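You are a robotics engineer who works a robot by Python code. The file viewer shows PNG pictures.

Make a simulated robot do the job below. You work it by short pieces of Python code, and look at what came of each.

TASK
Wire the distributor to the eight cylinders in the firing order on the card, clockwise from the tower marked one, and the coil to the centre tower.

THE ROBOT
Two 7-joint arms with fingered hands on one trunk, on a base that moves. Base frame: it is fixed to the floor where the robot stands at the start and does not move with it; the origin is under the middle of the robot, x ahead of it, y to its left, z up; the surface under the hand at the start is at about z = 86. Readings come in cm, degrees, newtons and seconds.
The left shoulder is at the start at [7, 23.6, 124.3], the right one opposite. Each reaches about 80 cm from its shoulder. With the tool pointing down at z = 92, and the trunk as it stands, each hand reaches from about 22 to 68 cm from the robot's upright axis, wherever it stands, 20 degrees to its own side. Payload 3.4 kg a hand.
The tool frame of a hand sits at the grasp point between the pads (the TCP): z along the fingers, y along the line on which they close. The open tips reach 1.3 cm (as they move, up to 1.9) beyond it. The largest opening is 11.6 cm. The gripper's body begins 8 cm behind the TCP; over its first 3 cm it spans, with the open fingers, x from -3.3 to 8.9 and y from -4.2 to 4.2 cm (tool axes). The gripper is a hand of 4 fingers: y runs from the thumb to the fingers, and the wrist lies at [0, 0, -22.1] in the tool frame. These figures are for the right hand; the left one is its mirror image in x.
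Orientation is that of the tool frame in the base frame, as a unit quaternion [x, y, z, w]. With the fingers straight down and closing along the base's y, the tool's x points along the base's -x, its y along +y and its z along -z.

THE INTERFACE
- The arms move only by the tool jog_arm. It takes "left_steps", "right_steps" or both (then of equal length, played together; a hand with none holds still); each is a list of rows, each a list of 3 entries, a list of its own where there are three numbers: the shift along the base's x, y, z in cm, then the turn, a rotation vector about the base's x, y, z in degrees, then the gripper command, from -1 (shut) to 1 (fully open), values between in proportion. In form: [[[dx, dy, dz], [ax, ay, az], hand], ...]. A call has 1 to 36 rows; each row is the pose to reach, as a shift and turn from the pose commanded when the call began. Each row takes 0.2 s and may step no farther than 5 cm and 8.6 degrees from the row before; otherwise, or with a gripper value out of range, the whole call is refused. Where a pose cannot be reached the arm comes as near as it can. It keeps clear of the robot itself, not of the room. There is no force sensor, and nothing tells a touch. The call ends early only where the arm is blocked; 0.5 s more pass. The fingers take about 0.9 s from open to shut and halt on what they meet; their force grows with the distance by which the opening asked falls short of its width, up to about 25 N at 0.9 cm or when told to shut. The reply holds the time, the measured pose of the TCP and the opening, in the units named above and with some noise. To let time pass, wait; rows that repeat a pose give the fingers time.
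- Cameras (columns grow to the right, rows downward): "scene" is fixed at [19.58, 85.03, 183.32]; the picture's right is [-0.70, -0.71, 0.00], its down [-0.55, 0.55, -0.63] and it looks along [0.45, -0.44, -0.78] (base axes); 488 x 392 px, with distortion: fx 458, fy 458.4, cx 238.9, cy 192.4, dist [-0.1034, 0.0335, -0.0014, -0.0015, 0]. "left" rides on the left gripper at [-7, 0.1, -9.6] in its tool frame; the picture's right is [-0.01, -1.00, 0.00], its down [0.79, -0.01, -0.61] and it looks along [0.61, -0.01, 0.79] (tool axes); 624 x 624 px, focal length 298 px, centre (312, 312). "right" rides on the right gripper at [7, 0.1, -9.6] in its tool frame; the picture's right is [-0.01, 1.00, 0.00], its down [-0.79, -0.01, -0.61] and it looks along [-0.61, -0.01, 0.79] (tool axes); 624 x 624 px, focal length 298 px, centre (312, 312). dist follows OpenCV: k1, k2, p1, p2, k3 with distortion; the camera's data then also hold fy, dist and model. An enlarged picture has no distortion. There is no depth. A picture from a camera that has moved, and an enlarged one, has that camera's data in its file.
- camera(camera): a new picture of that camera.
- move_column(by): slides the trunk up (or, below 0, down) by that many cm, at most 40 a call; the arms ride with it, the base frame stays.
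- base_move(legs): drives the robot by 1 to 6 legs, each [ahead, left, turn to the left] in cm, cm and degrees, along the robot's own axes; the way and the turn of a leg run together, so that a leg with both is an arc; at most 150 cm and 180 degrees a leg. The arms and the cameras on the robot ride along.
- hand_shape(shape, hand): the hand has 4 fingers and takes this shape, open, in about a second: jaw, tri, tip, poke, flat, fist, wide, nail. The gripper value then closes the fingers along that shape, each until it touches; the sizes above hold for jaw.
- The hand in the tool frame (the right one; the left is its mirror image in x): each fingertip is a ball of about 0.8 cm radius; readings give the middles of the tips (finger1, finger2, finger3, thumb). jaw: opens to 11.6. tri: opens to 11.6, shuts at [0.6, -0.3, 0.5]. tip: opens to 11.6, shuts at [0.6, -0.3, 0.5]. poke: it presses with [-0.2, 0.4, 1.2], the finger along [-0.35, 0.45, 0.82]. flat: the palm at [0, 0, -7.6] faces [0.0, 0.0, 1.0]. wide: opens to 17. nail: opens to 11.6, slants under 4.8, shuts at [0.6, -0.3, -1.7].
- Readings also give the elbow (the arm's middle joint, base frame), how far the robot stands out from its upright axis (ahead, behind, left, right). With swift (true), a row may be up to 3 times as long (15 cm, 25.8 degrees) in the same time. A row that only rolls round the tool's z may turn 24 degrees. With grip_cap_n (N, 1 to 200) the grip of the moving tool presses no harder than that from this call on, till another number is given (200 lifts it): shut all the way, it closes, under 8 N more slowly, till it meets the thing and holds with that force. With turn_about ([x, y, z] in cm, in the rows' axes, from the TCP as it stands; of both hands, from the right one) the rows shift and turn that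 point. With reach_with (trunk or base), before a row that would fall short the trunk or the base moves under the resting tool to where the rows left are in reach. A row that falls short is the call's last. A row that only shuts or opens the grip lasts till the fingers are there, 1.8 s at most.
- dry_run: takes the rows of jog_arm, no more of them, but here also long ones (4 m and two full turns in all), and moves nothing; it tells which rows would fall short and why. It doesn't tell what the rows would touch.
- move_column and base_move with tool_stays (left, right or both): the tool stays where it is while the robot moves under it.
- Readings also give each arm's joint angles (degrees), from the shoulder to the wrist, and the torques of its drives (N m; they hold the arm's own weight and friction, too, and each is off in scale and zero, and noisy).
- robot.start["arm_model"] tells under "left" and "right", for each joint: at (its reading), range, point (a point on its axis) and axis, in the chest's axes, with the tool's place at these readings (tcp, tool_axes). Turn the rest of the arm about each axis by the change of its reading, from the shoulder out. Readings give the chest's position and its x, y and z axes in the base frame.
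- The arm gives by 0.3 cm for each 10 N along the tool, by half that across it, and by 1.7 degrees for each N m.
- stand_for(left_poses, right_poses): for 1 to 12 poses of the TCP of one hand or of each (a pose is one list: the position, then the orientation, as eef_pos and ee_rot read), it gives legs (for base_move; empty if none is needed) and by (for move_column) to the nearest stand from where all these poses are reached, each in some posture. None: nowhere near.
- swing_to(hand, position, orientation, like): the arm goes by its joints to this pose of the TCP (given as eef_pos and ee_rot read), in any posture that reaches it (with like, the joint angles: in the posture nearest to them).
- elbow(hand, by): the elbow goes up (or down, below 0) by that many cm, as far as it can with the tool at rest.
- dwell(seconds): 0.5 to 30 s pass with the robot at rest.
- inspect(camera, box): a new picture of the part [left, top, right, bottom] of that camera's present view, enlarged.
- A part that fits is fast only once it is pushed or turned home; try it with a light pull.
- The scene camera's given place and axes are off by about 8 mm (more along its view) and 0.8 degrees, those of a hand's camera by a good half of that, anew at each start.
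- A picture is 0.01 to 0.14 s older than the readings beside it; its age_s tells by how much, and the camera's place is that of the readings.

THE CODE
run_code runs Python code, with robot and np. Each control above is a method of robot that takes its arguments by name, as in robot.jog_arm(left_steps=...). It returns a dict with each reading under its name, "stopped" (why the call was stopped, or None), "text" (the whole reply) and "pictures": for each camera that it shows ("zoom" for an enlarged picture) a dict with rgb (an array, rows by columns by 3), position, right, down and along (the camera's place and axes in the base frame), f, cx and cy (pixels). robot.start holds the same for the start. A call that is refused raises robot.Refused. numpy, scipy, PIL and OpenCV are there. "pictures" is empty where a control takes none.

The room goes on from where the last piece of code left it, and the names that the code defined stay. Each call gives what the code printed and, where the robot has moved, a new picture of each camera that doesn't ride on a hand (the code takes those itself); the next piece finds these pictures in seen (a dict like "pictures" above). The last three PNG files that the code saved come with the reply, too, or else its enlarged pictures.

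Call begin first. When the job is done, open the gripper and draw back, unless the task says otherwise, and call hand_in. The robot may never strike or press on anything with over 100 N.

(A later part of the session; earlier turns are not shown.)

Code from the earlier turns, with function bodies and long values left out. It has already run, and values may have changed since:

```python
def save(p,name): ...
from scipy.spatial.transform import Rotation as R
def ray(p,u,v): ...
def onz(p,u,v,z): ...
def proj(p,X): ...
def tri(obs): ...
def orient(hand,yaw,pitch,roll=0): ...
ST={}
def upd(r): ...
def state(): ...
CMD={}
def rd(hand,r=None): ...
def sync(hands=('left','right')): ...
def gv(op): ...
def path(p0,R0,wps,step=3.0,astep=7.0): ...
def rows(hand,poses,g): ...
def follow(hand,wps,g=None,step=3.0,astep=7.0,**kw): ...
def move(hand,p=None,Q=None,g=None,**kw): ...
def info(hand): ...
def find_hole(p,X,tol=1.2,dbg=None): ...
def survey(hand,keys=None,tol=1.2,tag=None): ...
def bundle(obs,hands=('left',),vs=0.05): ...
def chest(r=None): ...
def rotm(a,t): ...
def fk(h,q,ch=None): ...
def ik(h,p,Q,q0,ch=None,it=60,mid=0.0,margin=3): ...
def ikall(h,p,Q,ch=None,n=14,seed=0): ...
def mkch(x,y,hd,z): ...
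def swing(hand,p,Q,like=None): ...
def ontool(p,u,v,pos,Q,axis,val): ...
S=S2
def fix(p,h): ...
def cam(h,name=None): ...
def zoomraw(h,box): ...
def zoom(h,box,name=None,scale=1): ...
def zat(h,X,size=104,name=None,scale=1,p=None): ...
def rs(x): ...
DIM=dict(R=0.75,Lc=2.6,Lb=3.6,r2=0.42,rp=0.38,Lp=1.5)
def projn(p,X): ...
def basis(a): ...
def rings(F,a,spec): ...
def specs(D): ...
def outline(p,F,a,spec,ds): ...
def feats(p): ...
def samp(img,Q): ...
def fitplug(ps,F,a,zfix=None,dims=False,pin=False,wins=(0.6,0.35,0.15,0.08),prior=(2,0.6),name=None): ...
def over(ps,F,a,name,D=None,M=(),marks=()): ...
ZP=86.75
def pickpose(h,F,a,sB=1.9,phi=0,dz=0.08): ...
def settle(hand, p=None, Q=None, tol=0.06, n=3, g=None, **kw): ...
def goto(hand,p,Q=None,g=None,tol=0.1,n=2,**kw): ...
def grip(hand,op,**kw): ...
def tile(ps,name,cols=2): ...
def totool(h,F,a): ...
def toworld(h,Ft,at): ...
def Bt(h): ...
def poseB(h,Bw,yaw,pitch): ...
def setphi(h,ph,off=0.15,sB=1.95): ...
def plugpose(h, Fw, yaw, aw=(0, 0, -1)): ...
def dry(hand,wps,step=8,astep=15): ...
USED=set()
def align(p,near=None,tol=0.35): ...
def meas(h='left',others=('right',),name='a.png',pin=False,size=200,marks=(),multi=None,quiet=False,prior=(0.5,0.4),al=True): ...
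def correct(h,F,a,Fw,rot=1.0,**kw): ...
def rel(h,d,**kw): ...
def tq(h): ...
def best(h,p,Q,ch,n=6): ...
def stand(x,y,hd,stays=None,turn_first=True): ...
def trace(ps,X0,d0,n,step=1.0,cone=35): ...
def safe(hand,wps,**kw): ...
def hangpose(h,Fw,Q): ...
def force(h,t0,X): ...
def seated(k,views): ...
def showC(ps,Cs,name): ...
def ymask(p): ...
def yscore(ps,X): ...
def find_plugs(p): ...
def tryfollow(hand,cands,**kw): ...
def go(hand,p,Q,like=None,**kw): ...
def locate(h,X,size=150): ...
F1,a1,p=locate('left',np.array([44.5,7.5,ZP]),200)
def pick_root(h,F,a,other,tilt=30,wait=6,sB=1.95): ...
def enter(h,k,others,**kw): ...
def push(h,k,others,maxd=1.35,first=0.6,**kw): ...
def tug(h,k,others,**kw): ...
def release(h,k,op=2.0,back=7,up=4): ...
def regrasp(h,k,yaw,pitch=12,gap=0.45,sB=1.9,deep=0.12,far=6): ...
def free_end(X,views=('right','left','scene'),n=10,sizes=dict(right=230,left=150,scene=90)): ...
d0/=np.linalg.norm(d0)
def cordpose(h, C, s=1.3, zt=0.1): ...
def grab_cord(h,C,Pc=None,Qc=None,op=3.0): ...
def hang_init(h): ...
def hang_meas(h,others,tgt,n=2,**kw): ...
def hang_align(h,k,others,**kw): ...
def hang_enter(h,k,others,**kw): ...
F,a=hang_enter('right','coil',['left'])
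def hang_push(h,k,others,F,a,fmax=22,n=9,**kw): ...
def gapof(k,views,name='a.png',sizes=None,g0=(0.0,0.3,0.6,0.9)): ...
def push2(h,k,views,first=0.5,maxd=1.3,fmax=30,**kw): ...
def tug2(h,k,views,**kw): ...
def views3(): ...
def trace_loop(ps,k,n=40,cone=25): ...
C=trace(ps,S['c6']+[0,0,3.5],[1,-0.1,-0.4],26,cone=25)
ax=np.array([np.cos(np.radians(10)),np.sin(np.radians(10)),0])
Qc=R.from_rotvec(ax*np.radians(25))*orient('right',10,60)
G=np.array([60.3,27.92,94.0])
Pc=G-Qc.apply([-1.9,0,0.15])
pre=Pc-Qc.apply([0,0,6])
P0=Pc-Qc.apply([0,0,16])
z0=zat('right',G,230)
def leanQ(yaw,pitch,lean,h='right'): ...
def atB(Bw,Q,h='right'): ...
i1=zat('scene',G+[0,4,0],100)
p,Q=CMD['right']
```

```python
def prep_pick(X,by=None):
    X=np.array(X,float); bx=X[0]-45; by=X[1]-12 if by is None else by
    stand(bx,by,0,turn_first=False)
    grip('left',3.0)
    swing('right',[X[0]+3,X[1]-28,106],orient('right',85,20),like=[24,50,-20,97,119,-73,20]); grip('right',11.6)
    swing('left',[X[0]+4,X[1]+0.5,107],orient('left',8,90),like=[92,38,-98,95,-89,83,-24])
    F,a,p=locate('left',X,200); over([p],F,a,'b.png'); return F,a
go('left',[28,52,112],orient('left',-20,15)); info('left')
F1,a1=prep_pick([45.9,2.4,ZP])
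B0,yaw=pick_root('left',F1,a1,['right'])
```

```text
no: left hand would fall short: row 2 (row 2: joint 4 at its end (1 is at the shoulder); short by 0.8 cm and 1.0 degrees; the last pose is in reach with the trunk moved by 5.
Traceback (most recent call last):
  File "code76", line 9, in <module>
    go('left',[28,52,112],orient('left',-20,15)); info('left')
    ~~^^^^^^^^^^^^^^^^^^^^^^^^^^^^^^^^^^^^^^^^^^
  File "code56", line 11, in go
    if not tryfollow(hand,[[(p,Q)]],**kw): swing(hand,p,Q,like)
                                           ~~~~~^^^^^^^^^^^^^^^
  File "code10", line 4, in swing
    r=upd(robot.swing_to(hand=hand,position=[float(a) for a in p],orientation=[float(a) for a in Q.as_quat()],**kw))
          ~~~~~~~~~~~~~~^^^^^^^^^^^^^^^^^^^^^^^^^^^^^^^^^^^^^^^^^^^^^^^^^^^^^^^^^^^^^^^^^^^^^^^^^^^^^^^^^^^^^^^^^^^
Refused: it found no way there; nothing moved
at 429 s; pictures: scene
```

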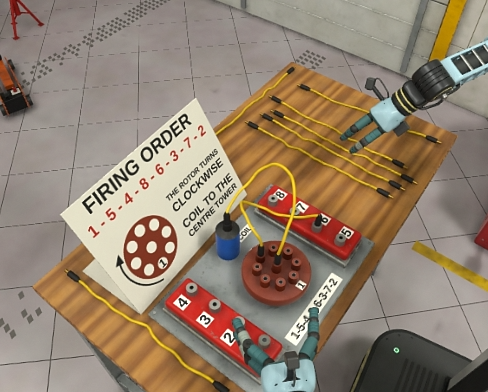

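```python
def prep_pick(X,by=None,back=14):
    X=np.array(X,float); bx=X[0]-45; by=X[1]-12 if by is None else by
    grip('left',3.0)
    b=ST['r']['robot x, y, heading']
    stand(min(b[0],bx-back),b[1],b[2],turn_first=False)
    stand(bx-back,by,0,turn_first=False)
    swing('right',[X[0]+3-back,X[1]-28,106],orient('right',85,20),like=[24,50,-20,97,119,-73,20]); grip('right',11.6)
    swing('left',[X[0]+4-back,X[1]+0.5,107],orient('left',8,90),like=[92,38,-98,95,-89,83,-24])
    stand(bx,by,0)
    F,a,p=locate('left',X,200); over([p],F,a,'b.png'); return F,a
F1,a1=prep_pick([45.9,2.4,ZP])
B0,yaw=pick_root('left',F1,a1,['right'])
```

```text
base [-13.14, 13.49, 16.1] L [20.07, 58.48, 108.02] R [38.21, 12.44, 107.66]
base [-12.8, -9.58, -0.0] L [31.53, 24.31, 107.91] R [36.1, -25.0, 107.69]
right [34.83, -25.73, 106.07] [0.605, 0.554, 0.422, -0.386] open 2.27 J [22.6, 51.5, -20.7, 97.7, 120.2, -71.6, 18.7] elb [3.66, -53.98, 109.77] base [-12.8, -9.58, -0.0] chest [-12.33, -9.47, 125.12]
left [35.92, 2.96, 106.99] [-0.07, 0.998, -0.001, 0.0] open 3.08 J [97.0, 36.3, -91.7, 96.5, -84.2, 91.5, -21.8] elb [17.98, 27.91, 128.24] base [-12.8, -9.58, -0.0] chest [-12.28, -9.51, 125.22]
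base [0.78, -9.44, -0.2] L [49.43, 2.92, 106.86] R [48.49, -25.72, 105.9]
plug [45.81  2.24 86.75] head -171.5 0.9224806201550387
refit [45.96  2.38 86.75] [-0.99 -0.15  0.  ] [('b', 111, 122)]
at [ 0.05 -0.07  0.  ]
[[-1.92, 1.15, 0.27], [1.92, 1.4, 0.38], [1.97, -1.28, 0.38], [-1.82, -0.99, 0.27]]
[[-1.86, 1.22, 0.43], [1.89, 1.3, 0.48], [1.87, -1.25, 0.54], [-1.78, -1.17, 0.49]]
F [45.89  2.51 89.38] a [-0.95 -0.15  0.26] tool [3.58 0.07 1.35] phi 14.9 side -0.3 [('b', 45, 104), ('b', 44, 119)] [None, None]
at 462 s; pictures: scene, b.png, a.png
```

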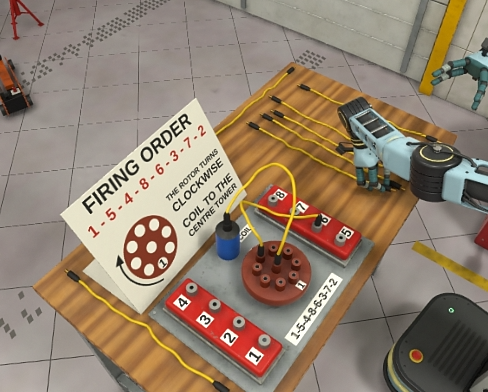

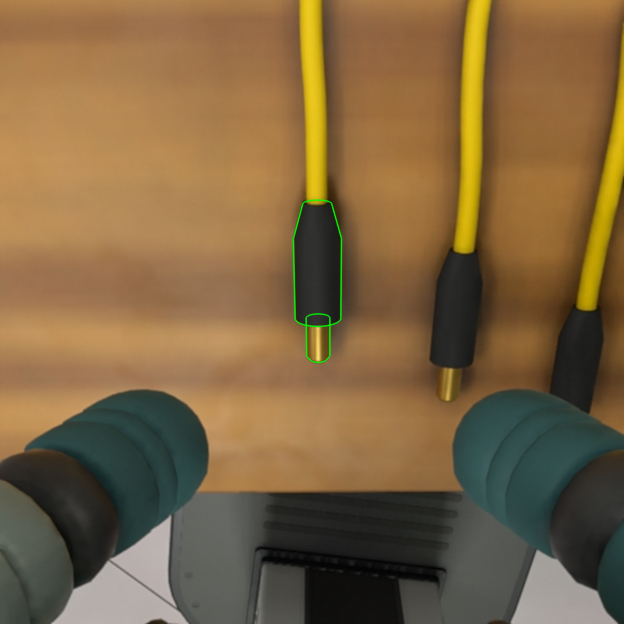

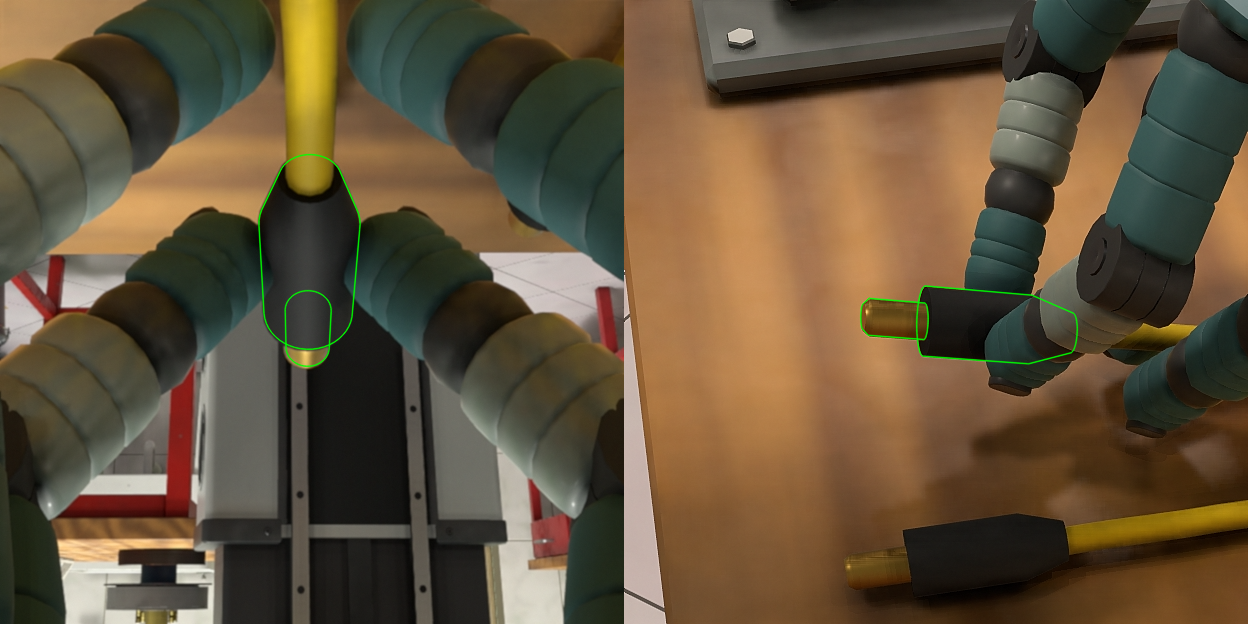

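```python
def carry_root(B0,yaw,via=(34,22,102),end=(38,34,100),yi=-25):
    grip('left',0); upd(robot.dwell(seconds=0.5))
    safe('left',[poseB('left',B0+[0,0,5],yaw,110),poseB('left',B0+[0,0,8],yaw,90)],step=1.5,astep=4)
    b=ST['r']['robot x, y, heading']; stand(-16,b[1],0); stand(-16,0,0); info('left')
    setphi('left',24,off=0.65)
    safe('left',[poseB('left',via,yi,55),plugpose('left',end,yi)],step=1.5,astep=4); info('left')
carry_root(B0,yaw)
if ST['r']['left_joint angles'][0]>30:
    J=ST['r']['left_joint angles']; swing('left',*CMD['left'],like=[-40,80,20,J[3],J[4],J[5],J[6]])
stand(-5,2,0,stays='left'); info('left')
go('right',[46,4,104],orient('right',82,12)); info('right')
meas(multi=[15,25],name='b.png',al=False)
tile([zat('scene',[55,25,95],200),cam('right')],'c.png')
```

```text
base [-15.72, -9.27, 0.4] L [32.8, 3.08, 95.34] R [31.6, -25.57, 106.08]
base [-16.11, -0.65, 0.3] L [32.47, 12.64, 95.31] R [31.38, -16.0, 106.01]
left [32.47, 12.64, 95.31] [-0.077, 0.997, -0.004, -0.004] open 0.0 J [87.9, 34.9, -99.8, 93.7, -92.0, 79.0, -22.3] elb [14.56, 36.59, 123.35] base [-16.11, -0.65, 0.3] chest [-16.02, -0.3, 124.73]
left [37.79, 34.06, 104.06] [0.181, 0.819, -0.117, 0.533] open 0.0 J [81.9, 92.5, -103.6, 113.7, -69.7, 4.4, -120.0] elb [-8.35, 50.64, 123.93] base [-16.11, -0.66, 0.3] chest [-16.03, -0.31, 124.81]
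left [37.79, 34.06, 104.1] [0.181, 0.818, -0.117, 0.532] open 0.0 J [129.1, 95.6, -147.6, 113.9, -80.1, 9.0, -112.3] elb [-9.09, 50.73, 122.05] base [-16.11, -0.66, 0.3] chest [-16.17, -0.35, 124.5]
base [-5.75, 2.27, 0.0] L [37.69, 33.88, 104.18] R [42.18, -13.54, 106.04]
left [37.69, 33.88, 104.18] [0.182, 0.818, -0.118, 0.533] open 0.0 J [115.0, 124.9, -133.1, 137.0, -98.0, 20.7, -109.5] elb [-10.39, 49.19, 116.72] base [-5.75, 2.27, 0.0] chest [-5.13, 2.22, 124.24]
right [46.14, 3.92, 103.91] [0.585, 0.513, 0.472, -0.414] open 11.61 J [31.2, 27.0, -34.8, 91.7, 104.1, -55.5, 25.2] elb [16.75, -32.25, 103.96] base [-5.76, 2.27, 0.0] chest [-5.02, 2.37, 124.32]
F [ 38.07  33.71 100.21] a [ 0.01 -0.07 -1.  ] tool [ 3.31 -0.25  1.99] phi 25.9 side -3.5 [('b', 43, 94), ('b', 83, 146)] [None, None]
at 489 s; pictures: scene, b.png, c.png
```

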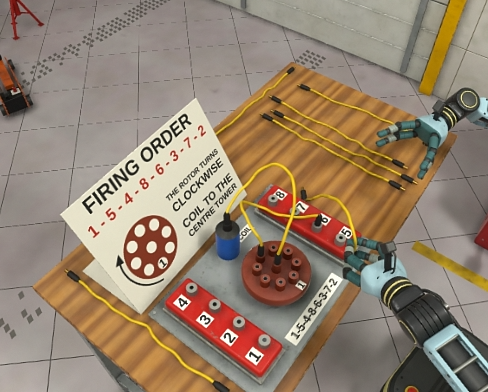

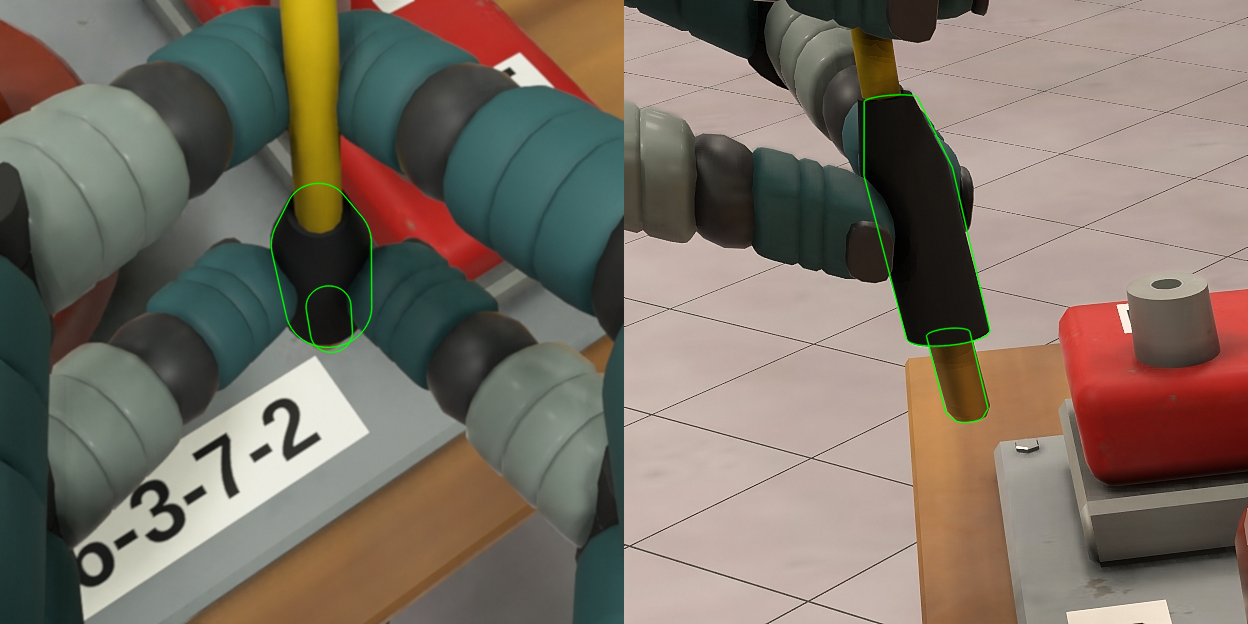

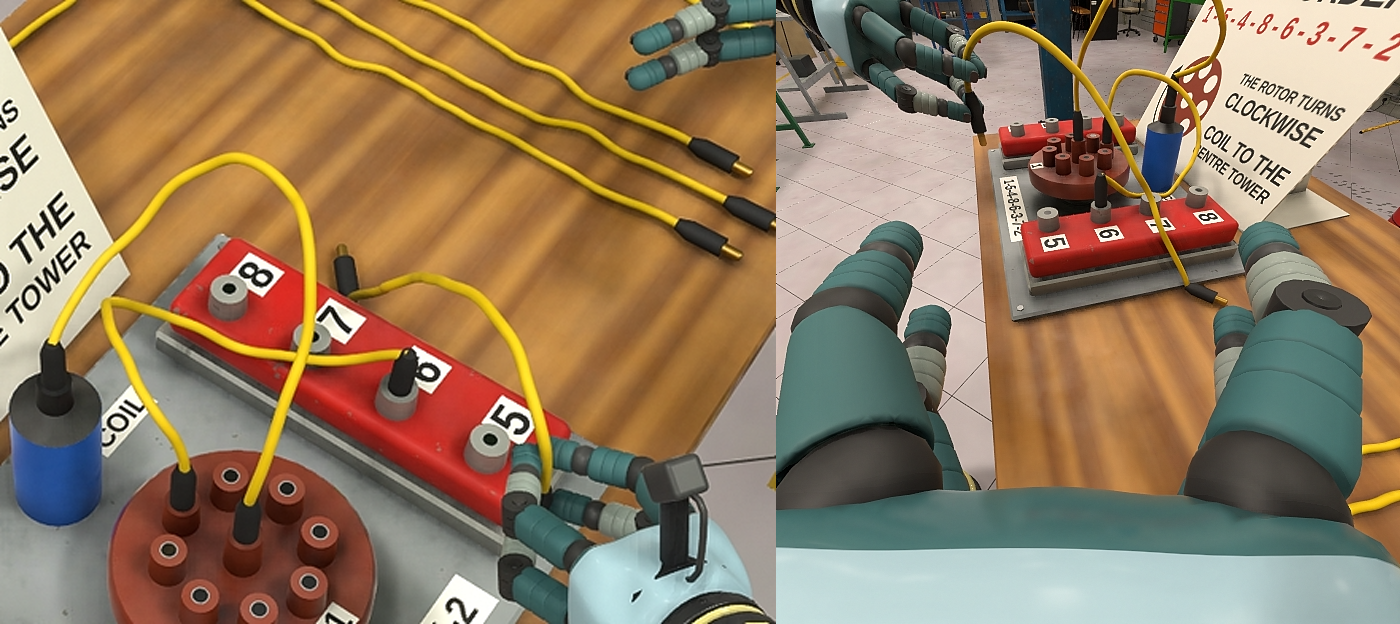

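```python
tgt=S['T4']
def way(y): 
    h=np.array([np.cos(np.radians(y)),np.sin(np.radians(y)),0])
    return [plugpose('left',[42,46,99],y),plugpose('left',tgt-5*h+[0,0,3.3],y),plugpose('left',tgt+[0,0,2.6],y),plugpose('left',tgt+[0,0,-1],y)]
for y in (-20,-30,-40): print(y,dry('left',way(y),step=3))
print([(int(o[0]),o[1].round().astype(int).tolist(),o[2].round().astype(int).tolist()) for o in ikall('left',*way(-25)[0],n=14)[:6]])
```

```text
-20 every row is in reach
-30 every row is in reach
-40 every row is in reach
[(32, [-23, 38, 40, 111, -92, 58, -138], [-4, 44, 105]), (25, [-7, 121, -44, 111, -111, -35, -67], [5, 50, 137]), (22, [109, 113, -124, 111, 131, -24, 24], [-6, 52, 120]), (16, [119, 12, 130, 111, -63, -90, -63], [25, 34, 135])]
at 489 s; pictures: scene
```

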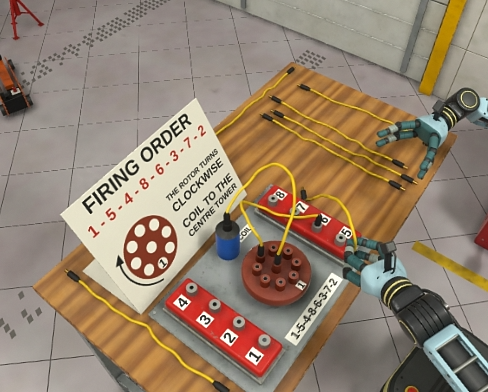

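```python
safe('left',way(-28)[:2],step=1.2,astep=4); info('left'); i1=zat('scene',[53,33,98],170)
safe('left',way(-28)[2:3],step=1.0); info('left')
F,a=meas(marks=[tgt]); print('tip err',F+a*DIM['Lp']-tgt)
tile([i1,cam('right'),zat('scene',[53,33,98],170)],'c.png')
```

```text
left [47.76, 49.52, 101.86] [0.219, 0.819, -0.101, 0.521] open 0.0 J [130.7, 99.0, -147.4, 90.9, -29.2, 29.5, -172.6] elb [1.08, 53.25, 120.85] base [-5.76, 2.27, 0.0] chest [-5.01, 2.33, 124.36]
Traceback (most recent call last):
  File "code80", line 3, in <module>
    safe('left',way(-28)[2:3],step=1.0); info('left')
    ~~~~^^^^^^^^^^^^^^^^^^^^^^^^^^^^^^^
  File "code42", line 5, in safe
    if 'every row' not in d: raise RuntimeError(d)
                             ^^^^^^^^^^^^^^^^^^^^^
RuntimeError: left hand would fall short: row 1 (row 1: joint 3, 7 at its end (1 is at the shoulder); short by 5.0 cm and 0.0 degrees; another posture of the arm reaches the last pose; with reach_with the robot looks for a place from which the rows are in reach)
at 493 s; pictures: scene, 1111_zoom.png
```

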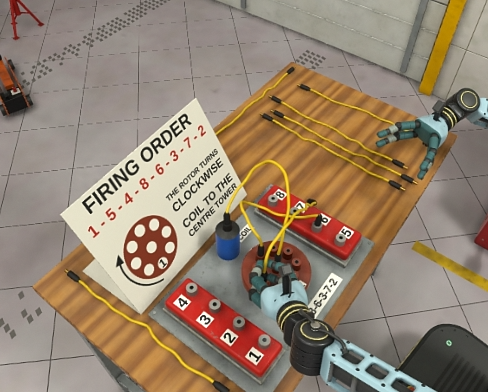

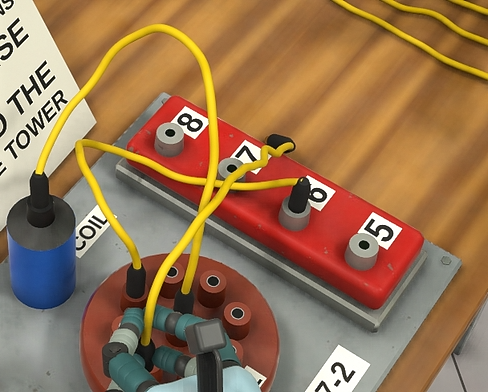

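```python
r=upd(robot.elbow(hand='left',by=10)); info('left'); print(r['stopped'])
print(dry('left',way(-28)[2:],step=1))
```

```text
left [47.77, 49.51, 101.86] [0.219, 0.819, -0.101, 0.52] open 0.0 J [130.6, 99.0, -147.4, 91.0, -29.3, 29.4, -172.5] elb [1.08, 53.25, 120.85] base [-5.76, 2.27, 0.0] chest [-5.01, 2.33, 124.36]
None
left hand would fall short: row 1, 2, 3, 4, 5, 6, 7, 8, 9, 10 (row 1: joint 3, 7 at its end (1 is at the shoulder); short by 0.8 cm and 0.0 degrees; another posture of the arm reaches the last pose; with reach_with the robot looks for a place from which the rows are in reach)
at 495 s; pictures: scene
```

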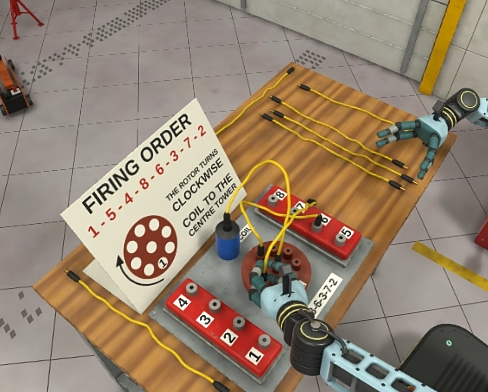

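```python
def track(h,q,poses,chs=None):
    out=[]
    for i,(p,Q) in enumerate(poses):
        q,e,ea,pts=ik(h,p,Q,q,chs[i] if chs else None,it=12,mid=0.3,margin=0); out.append((q,e,ea))
    return out
q0=np.array(ST['r']['left_joint angles'],float); c0,_=chest()
for dx,dy,dh,dz in [(6,8,0,0),(8,0,0,0),(4,12,0,0),(6,8,10,0),(6,8,-10,0),(6,8,0,-8)]:
    chs=[mkch(c0[0]+dx*t,c0[1]+dy*t,dh*t,c0[2]+dz*t) for t in np.linspace(0,1,8)]
    ps=[CMD['left']]*8+path(*CMD['left'],way(-28)[2:],1.5); chs+=[chs[-1]]*(len(ps)-8)
    o=track('left',q0,ps,chs); print((dx,dy,dh,dz),o[7][0].round(),o[-1][0].round(),max(x[1] for x in o))
```

```text
(6, 8, 0, 0) [ 110.  112. -129.  116.  -54.   20. -152.] [ 126.  100. -147.  110.  -36.    9. -168.] 5.454890411794223
(8, 0, 0, 0) [ 126.  121. -132.  104.  -54.   40. -160.] [ 137.  113. -147.   98.  -48.   30. -166.] 4.954114915082705
(4, 12, 0, 0) [  94.  102. -119.  119.  -58.    8. -142.] [  47.   87.  -77.  110. -105.   -2.  -93.] 0.02860674884427025
(6, 8, 10, 0) [  49.   88.  -72.  111.  -36.   13. -162.] [  13.   65.  -28.  101.  -82.   23. -133.] 0.017678036518464963
(6, 8, -10, 0) [ 111.  134. -123.  119.  -62.   30. -151.] [ 121.  125. -139.  113.  -65.   21. -150.] 0.017678036518464963
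(6, 8, 0, -8) [  95.  113. -103.  121.  -58.   26. -136.] [  82.  100. -100.  115.  -54.   13. -140.] 0.017678036518464963
at 495 s; pictures: none, as the robot has not moved
```

```python
stand(-2,14,8,stays='both',turn_first=False); info('left'); info('right')
print(dry('left',way(-28)[2:],step=1))
safe('left',way(-28)[2:3],step=1.0); info('left')
F,a=meas(marks=[tgt]); print('tip err',F+a*DIM['Lp']-tgt)
tile([cam('right'),zat('scene',[53,33,98],170)],'c.png')
```

```text
base [-1.23, 14.02, 7.9] L [47.92, 49.54, 101.76] R [46.08, 3.9, 103.98]
left [47.92, 49.54, 101.76] [0.218, 0.82, -0.103, 0.519] open 0.0 J [99.6, 85.6, -123.6, 113.9, -54.7, 5.4, -140.3] elb [2.84, 65.9, 123.48] base [-1.23, 14.02, 7.9] chest [-1.38, 14.12, 124.25]
right [46.08, 3.9, 103.98] [0.588, 0.511, 0.473, -0.412] open 11.61 J [0.8, 51.6, -6.8, 107.6, 123.1, -58.8, 15.3] elb [14.65, -29.1, 107.19] base [-1.23, 14.02, 7.9] chest [-1.38, 14.12, 124.25]
every row is in reach
left [52.3, 47.11, 101.32] [0.219, 0.819, -0.1, 0.52] open 0.0 J [102.1, 73.3, -128.2, 107.7, -54.7, -0.6, -134.3] elb [8.47, 65.21, 124.62] base [-1.23, 14.02, 7.9] chest [-1.35, 14.12, 124.25]
F [53.29 46.55 97.34] a [ 0.13 -0.12 -0.98] tool [ 3.07 -0.29  2.77] phi 36.1 side -5.9 [('b', 35, 85), ('b', 116, 142)] [(1, [0.08, -0.03]), (8, [-0.08, 0.02])]
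tip err [ 0.96 -0.47  1.2 ]
at 501 s; pictures: scene, a.png, c.png
```

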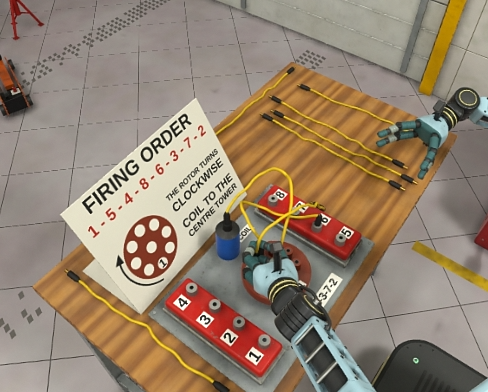

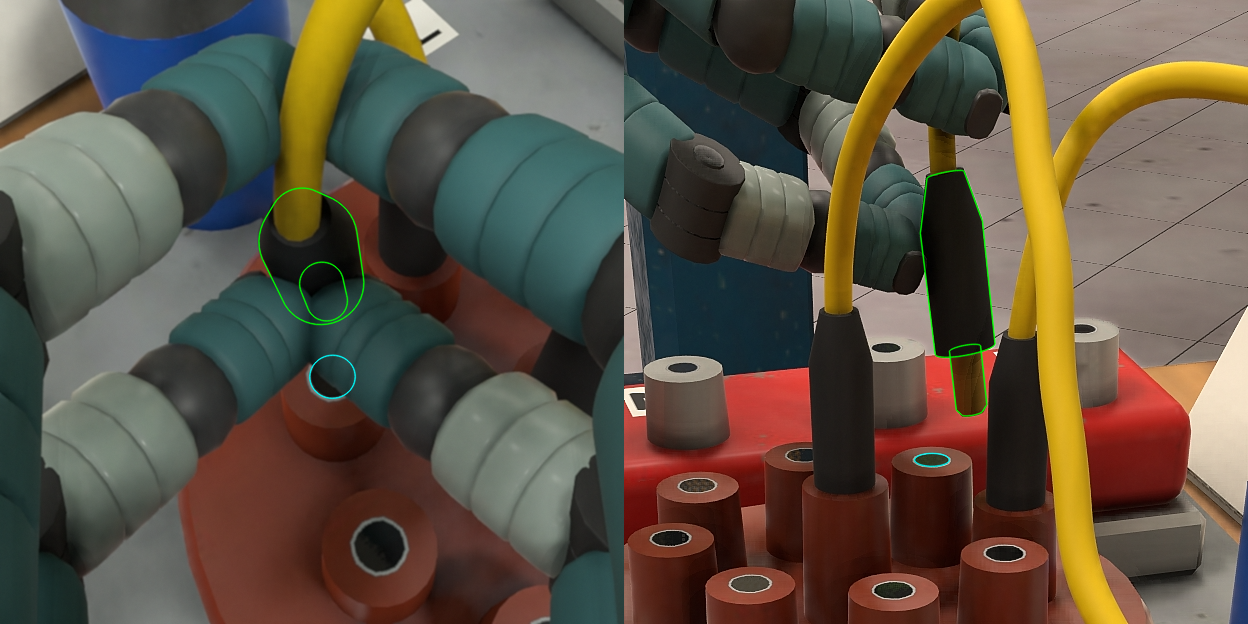

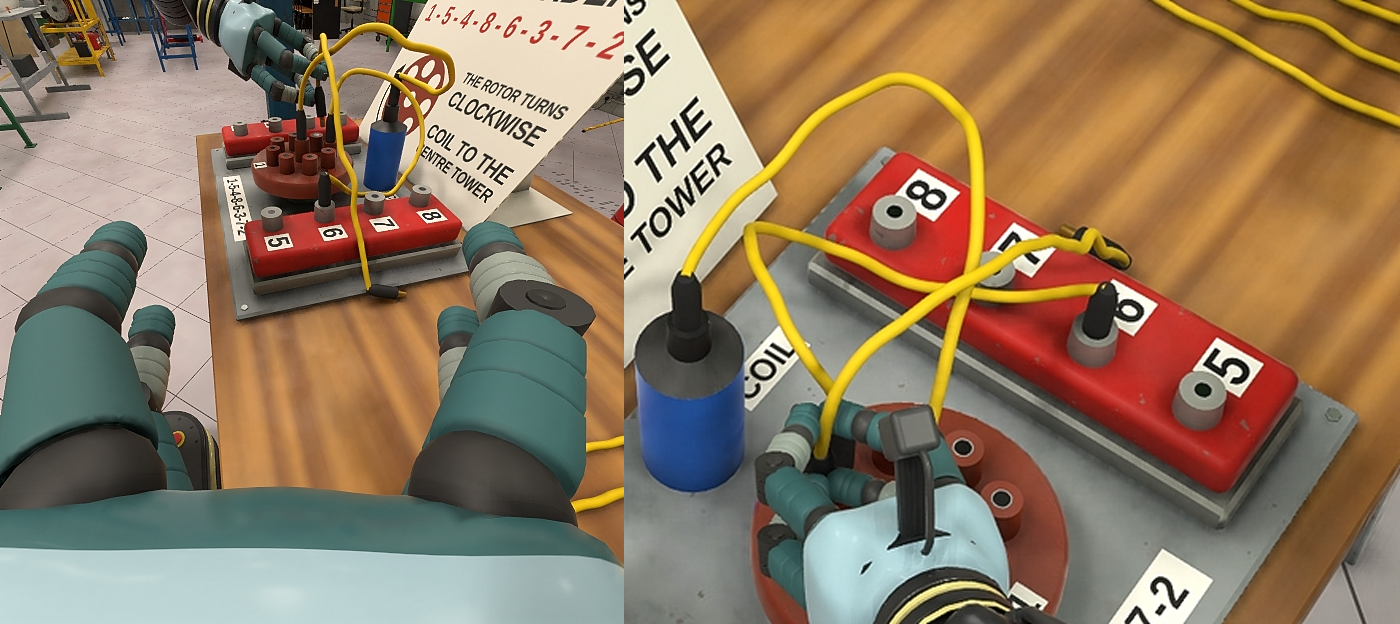

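```python
correct('left',F,a,tgt+[0,0,2.3],step=0.5,astep=3)
F,a=meas(marks=[tgt]); print('tip err',F+a*DIM['Lp']-tgt)
enter('left','T4',['right']); info('left')
```

```text
F [52.48 46.74 97.02] a [-0.02 -0.   -1.  ] tool [ 3.16 -0.23  2.79] phi 34.9 side -6.4 [('b', 37, 86), ('b', 112, 142)] [(1, [-0.1, 0.04]), (8, [-0.08, 0.03])]
tip err [-0.06 -0.12  0.86]
tip err [-0.07  0.01  0.53] a [-0.  0. -1.]
face err [-0.02  0.02  0.91] a [-0.01  0.01 -1.  ] force [-0.49  0.32 -4.82] defl [-0.06  0.03 -0.2 ]
left [51.94, 46.87, 99.76] [0.244, 0.852, -0.066, 0.459] open 0.0 J [68.0, 74.2, -86.2, 107.9, -107.6, 20.1, -90.3] elb [8.07, 65.23, 120.29] base [-1.23, 14.02, 7.9] chest [-1.43, 13.99, 124.31]
at 507 s; pictures: scene, a.png
```

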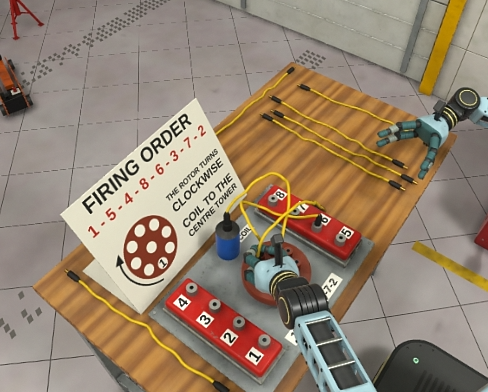

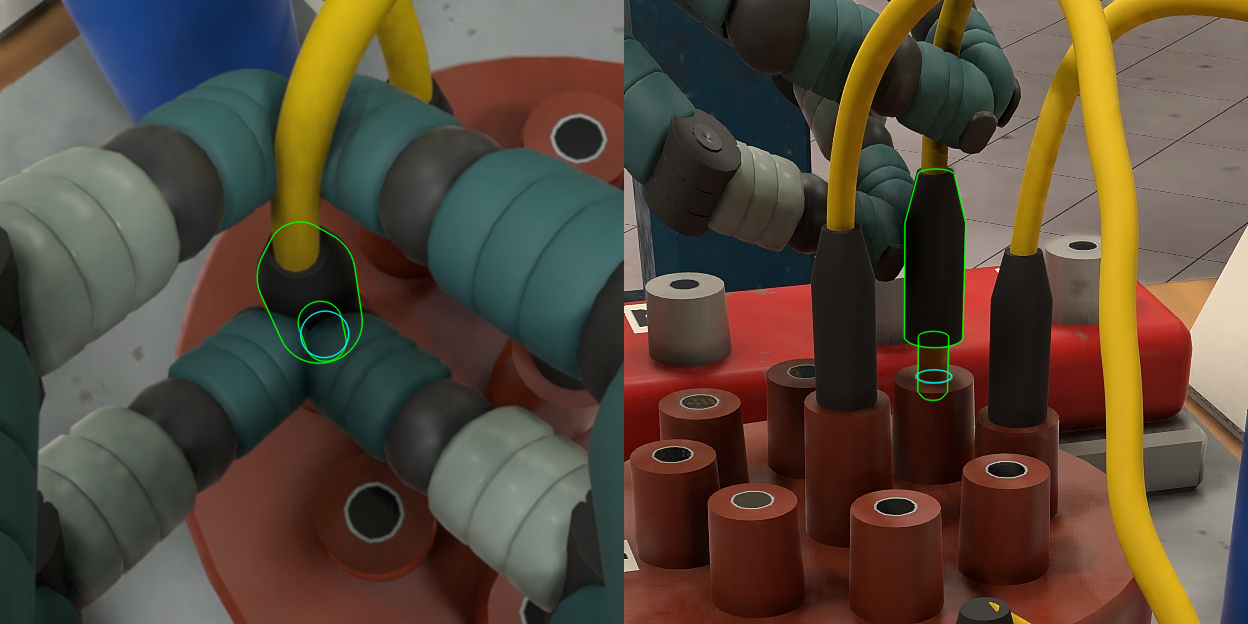

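```python
def to_detent(h,k,views,n=3,**kw):
    for i in range(n):
        rel(h,[0,0,-0.35],step=0.2); g,q=gapof(k,views,**kw); f=force(h,ST['t0'],S[k]); print('gap %.2f'%g,q,f)
        if g<0.62 or f[2]<-10: break
    return g
def finish(h,k,views,yaw,pitch=15,op=2.0,**kw):
    g=to_detent(h,k,views,**kw)
    if g>0.8: raise RuntimeError('too shallow')
    rel(h,[0,0,0.25]); grip(h,op)
    regrasp(h,k,yaw,pitch=pitch,far=0,gap=g)
    ok=push2(h,k,views,**kw)
    if ok: ok=tug2(h,k,views,**kw)
    print('seated',ok); return ok
def tug2(h,k,views,**kw):
    df=CMD[h][0]-rd(h)[0]-ST['e0']
    rel(h,[0,0,-df[2]+0.2],step=0.3); f=force(h,ST['t0'],S[k])
    if f[2]<2.5: rel(h,[0,0,0.2],step=0.3); f=force(h,ST['t0'],S[k])
    g,q=gapof(k,views,**kw); print('tug: gap %.2f'%g,'force',f)
    rel(h,[0,0,-0.2],step=0.3); return g<0.15
finish('left','T4',['right'],-32)
```

```text
gap 0.62 [('b', 102, 140)] [-0.05  0.04 -3.72]
left [52.72, 46.67, 99.25] [0.218, 0.762, -0.168, 0.586] open 1.99 J [18.8, 63.9, -37.1, 97.4, -39.8, 17.2, -171.3] elb [5.23, 62.76, 112.25] base [-1.23, 14.02, 7.9] chest [-1.2, 14.22, 124.37]
[[-1.91, 0.63, 0.6], [1.93, 1.6, 0.46], [1.89, -1.51, 0.46], [-1.88, -0.7, 0.54]] [ 0.12 -0.07 -0.08]
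gap 0.55 [('b', 60, 139)] force [-0.29 -0.31 -8.32] defl [-0.02 -0.06 -0.29]
gap 0.45 [('b', 61, 139)] force [  0.3    0.37 -11.77] defl [ 0.04  0.   -0.51]
gap 0.03 [('b', 65, 139)] force [  0.87   0.27 -10.64] defl [-0.05  0.05 -0.41]
tug: gap 0.02 force [0.38 0.18 5.31]
seated True
at 519 s; pictures: scene, a.png
```

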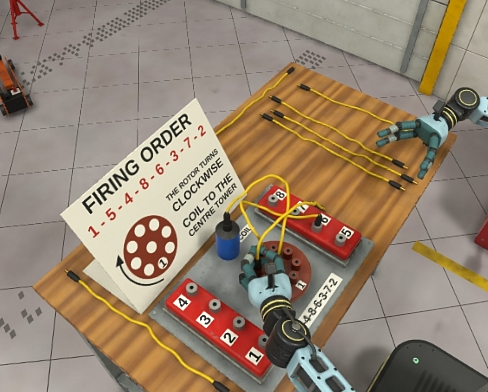

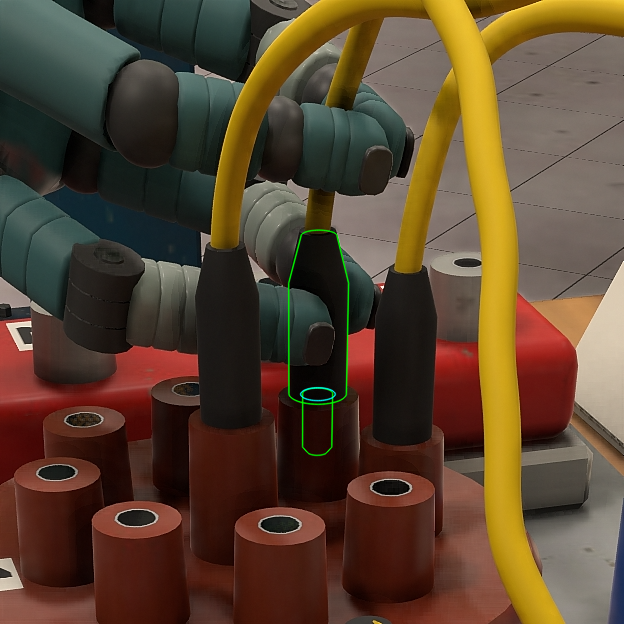

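```python
def release(h,k,op=2.0,back=8,up=5):
    grip(h,op); USED.add(k)
    p,Q=CMD[h]; d=Q.apply([0,0,-1]); d[2]=0; d/=np.linalg.norm(d); ax=np.cross([0,0,1],-d)
    c=[[(p+3*d+[0,0,0.5],R.from_rotvec(ax*np.radians(t/2))*Q),(p+back*d+[0,0,up],R.from_rotvec(ax*np.radians(t))*Q)] for t in (0,10,20)]
    if not tryfollow(h,c,step=1,astep=3): raise RuntimeError('no retreat')
    upd(robot.dwell(seconds=1)); info(h)
release('left','T4',back=9,up=6)
go('right',[56,-6,101],orient('right',95,25)); info('right')
F2,a2,ps=free_end([57,15,87],views=('right','scene'))
d0=S['T4']-F2; d0[2]=0; d0/=np.linalg.norm(d0); d0[2]=0.8
C=trace(ps,F2-3.5*a2,d0,12); print(np.c_[C,yscore(ps,C)]); showC(ps+[zat('scene',[56,36,100],170),cam('left')],[C],'a.png')
```

```text
left [45.09, 51.39, 104.48] [0.218, 0.762, -0.168, 0.586] open 1.93 J [-24.2, 63.3, 14.4, 111.2, -54.1, 30.0, -157.0] elb [-3.46, 62.73, 112.46] base [-1.23, 14.02, 7.9] chest [-1.35, 14.25, 124.34]
right [55.93, -5.91, 100.88] [0.568, 0.622, 0.364, -0.398] open 11.61 J [43.3, 43.3, -24.5, 54.9, 113.0, -95.9, -0.5] elb [27.15, -23.74, 111.06] base [-1.23, 14.02, 7.9] chest [-1.27, 14.11, 124.31]
Traceback (most recent call last):
  File "code86", line 10, in <module>
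    F2,a2,ps=free_end([57,15,87],views=('right','scene'))
             ~~~~~~~~^^^^^^^^^^^^^^^^^^^^^^^^^^^^^^^^^^^^
  File "code63", line 9, in free_end
    F,a,q=fitplug(ps,o[0][0],o[0][1]); print('plug',F,a,q)
                     ~^^^
IndexError: list index out of range
at 526 s; pictures: scene, 1176_zoom.png, 1178_zoom.png
```

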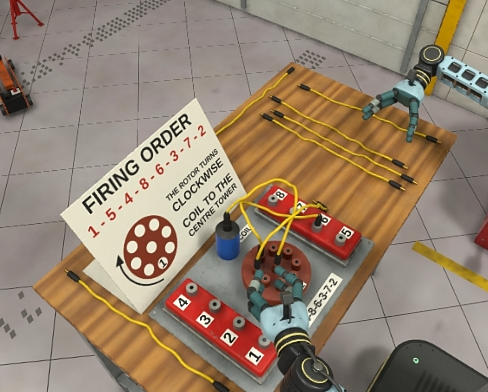

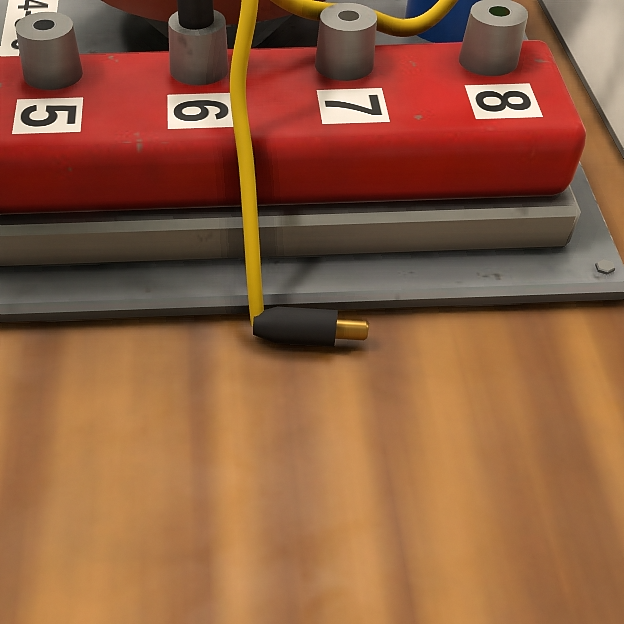

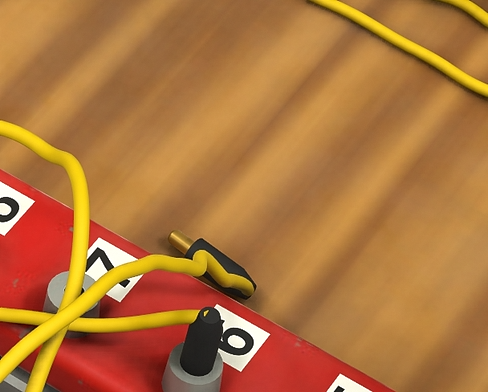

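```python
X=np.array([57,16,89.5]); ps=[zat('right',X,230),zat('scene',X,90)]
F0=onz(ps[0],335,328,ZP); B0_=onz(ps[0],255,324,ZP)
F2,a2,q=fitplug(ps,F0,F0-B0_,prior=(0.3,0.2)); print(F2,a2,q)
C=trace(ps,F2-3.5*a2,[0,0.7,0.7],12); print(np.c_[C,yscore(ps,C)]); showC(ps+[zat('scene',[56,36,100],170),cam('left')],[C],'a.png')
```

```text
[58.   18.53 86.86] [1.   0.03 0.04] [('b', 82, 122), ('b', 52, 121)]
[[54.5  18.43 86.72  0.02]
 [54.4  18.89 87.6   0.53]
 [54.3  19.47 88.42  0.61]
 [54.2  20.04 89.23  0.61]
 [54.07 20.65 90.01  0.63]
 [53.91 21.28 90.77  0.6 ]
 [53.78 21.88 91.56  0.57]
 [53.57 22.43 92.37  0.52]
 [53.39 23.01 93.17  0.5 ]
 [53.27 23.53 94.01  0.54]
 [53.41 24.03 94.87  0.52]
 [53.54 24.62 95.66  0.62]
 [53.36 25.2  96.45  0.53]]
at 526 s; pictures: a.png
```

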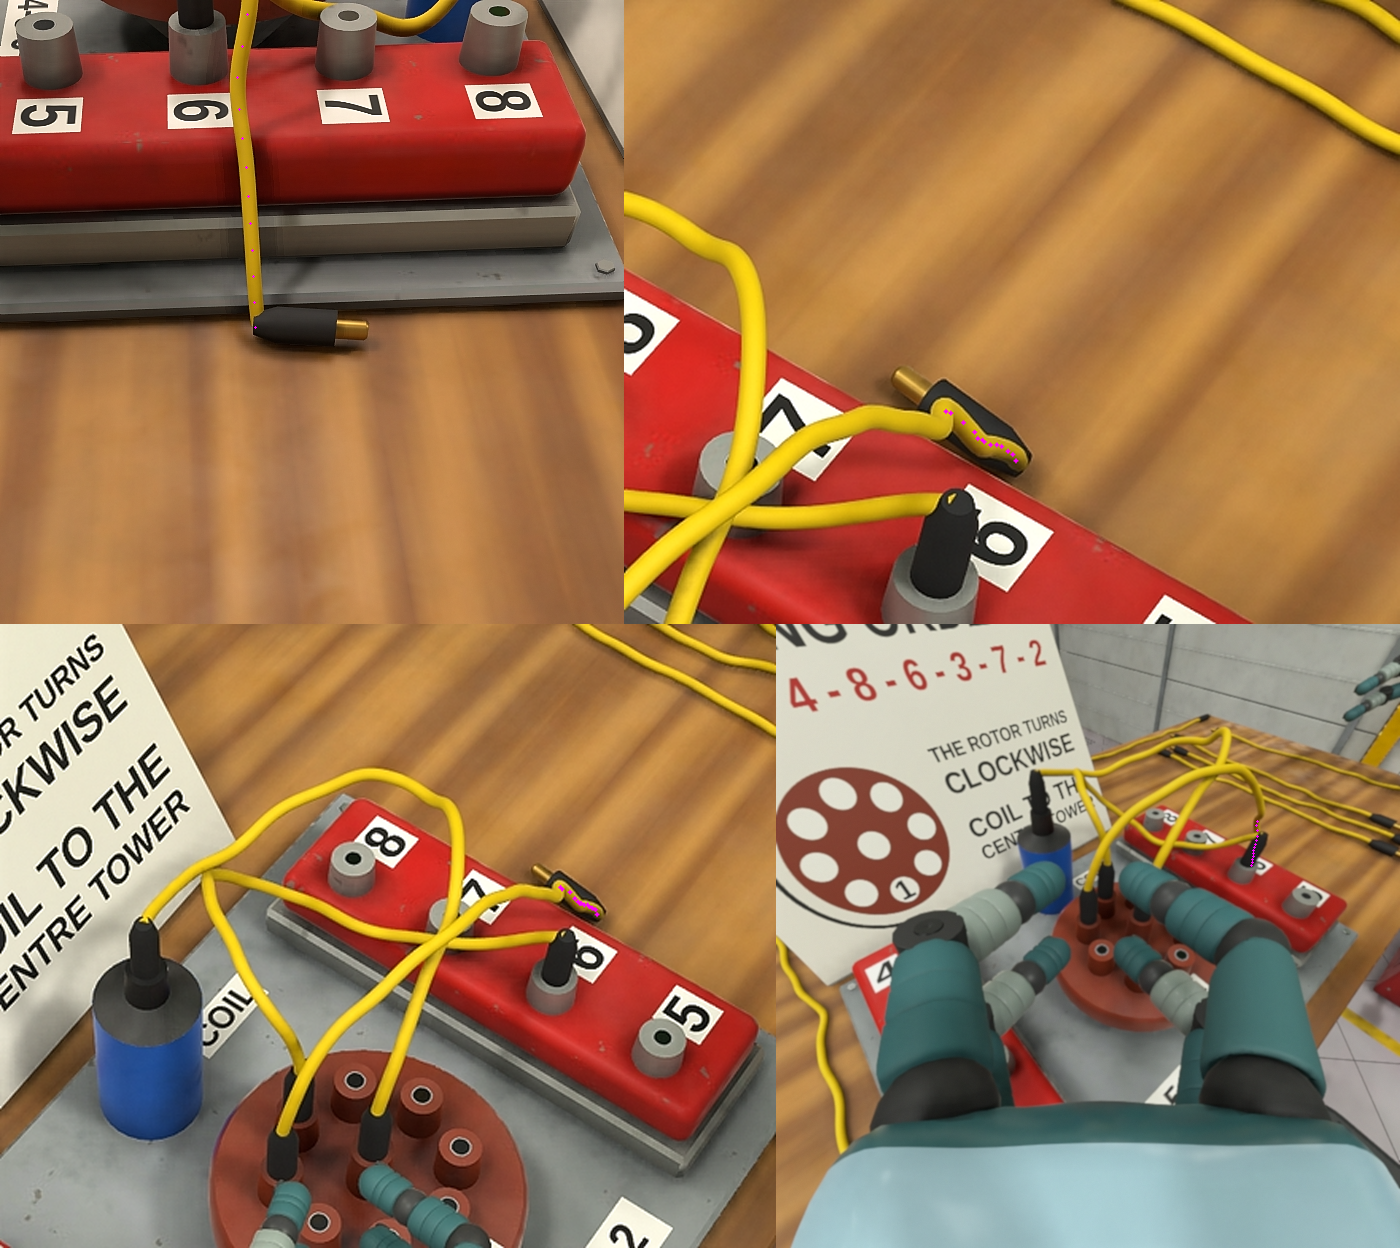

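```python
go('right',[58,2,106],orient('right',95,8))
ps=[zat('right',[57,38,101],300),zat('left',[57,38,101],330),zat('scene',[56,38,101],150)]
C2=trace(ps,S['coil']+[0,0,3.6],[0.1,-1,0.1],40,cone=22); print(np.c_[C2,yscore(ps,C2)][::4]); showC(ps,[C2],'b.png')
Pc,Qc=cordpose('right',C,s=1.9)
grab_cord('right',C,Pc,Qc,op=2.6);
```

```text
[[ 63.56  45.34 102.38  -0.25]
 [ 65.15  41.99 100.92   0.74]
 [ 65.77  38.86  98.71   0.71]
 [ 65.    36.14  95.92   0.91]
 [ 62.69  33.66  93.84   0.77]
 [ 59.56  31.82  92.6    0.59]
 [ 56.07  30.26  93.7    0.83]
 [ 52.94  28.76  95.62   0.81]
 [ 50.47  28.87  98.54  -1.18]
 [ 50.3   31.72 101.27  -0.13]
 [ 50.11  34.67 103.96  -0.12]]
cord yaw 102 pitch 38
right [54.19, 20.08, 89.9] [0.567, 0.697, 0.279, -0.34] open 2.5 J [47.9, 15.0, -44.2, 52.7, 91.3, -72.9, 8.5] elb [30.62, -10.63, 107.8] base [-1.23, 14.01, 7.8] chest [-1.23, 13.85, 124.29]
at 538 s; pictures: scene, b.png, a.png
```

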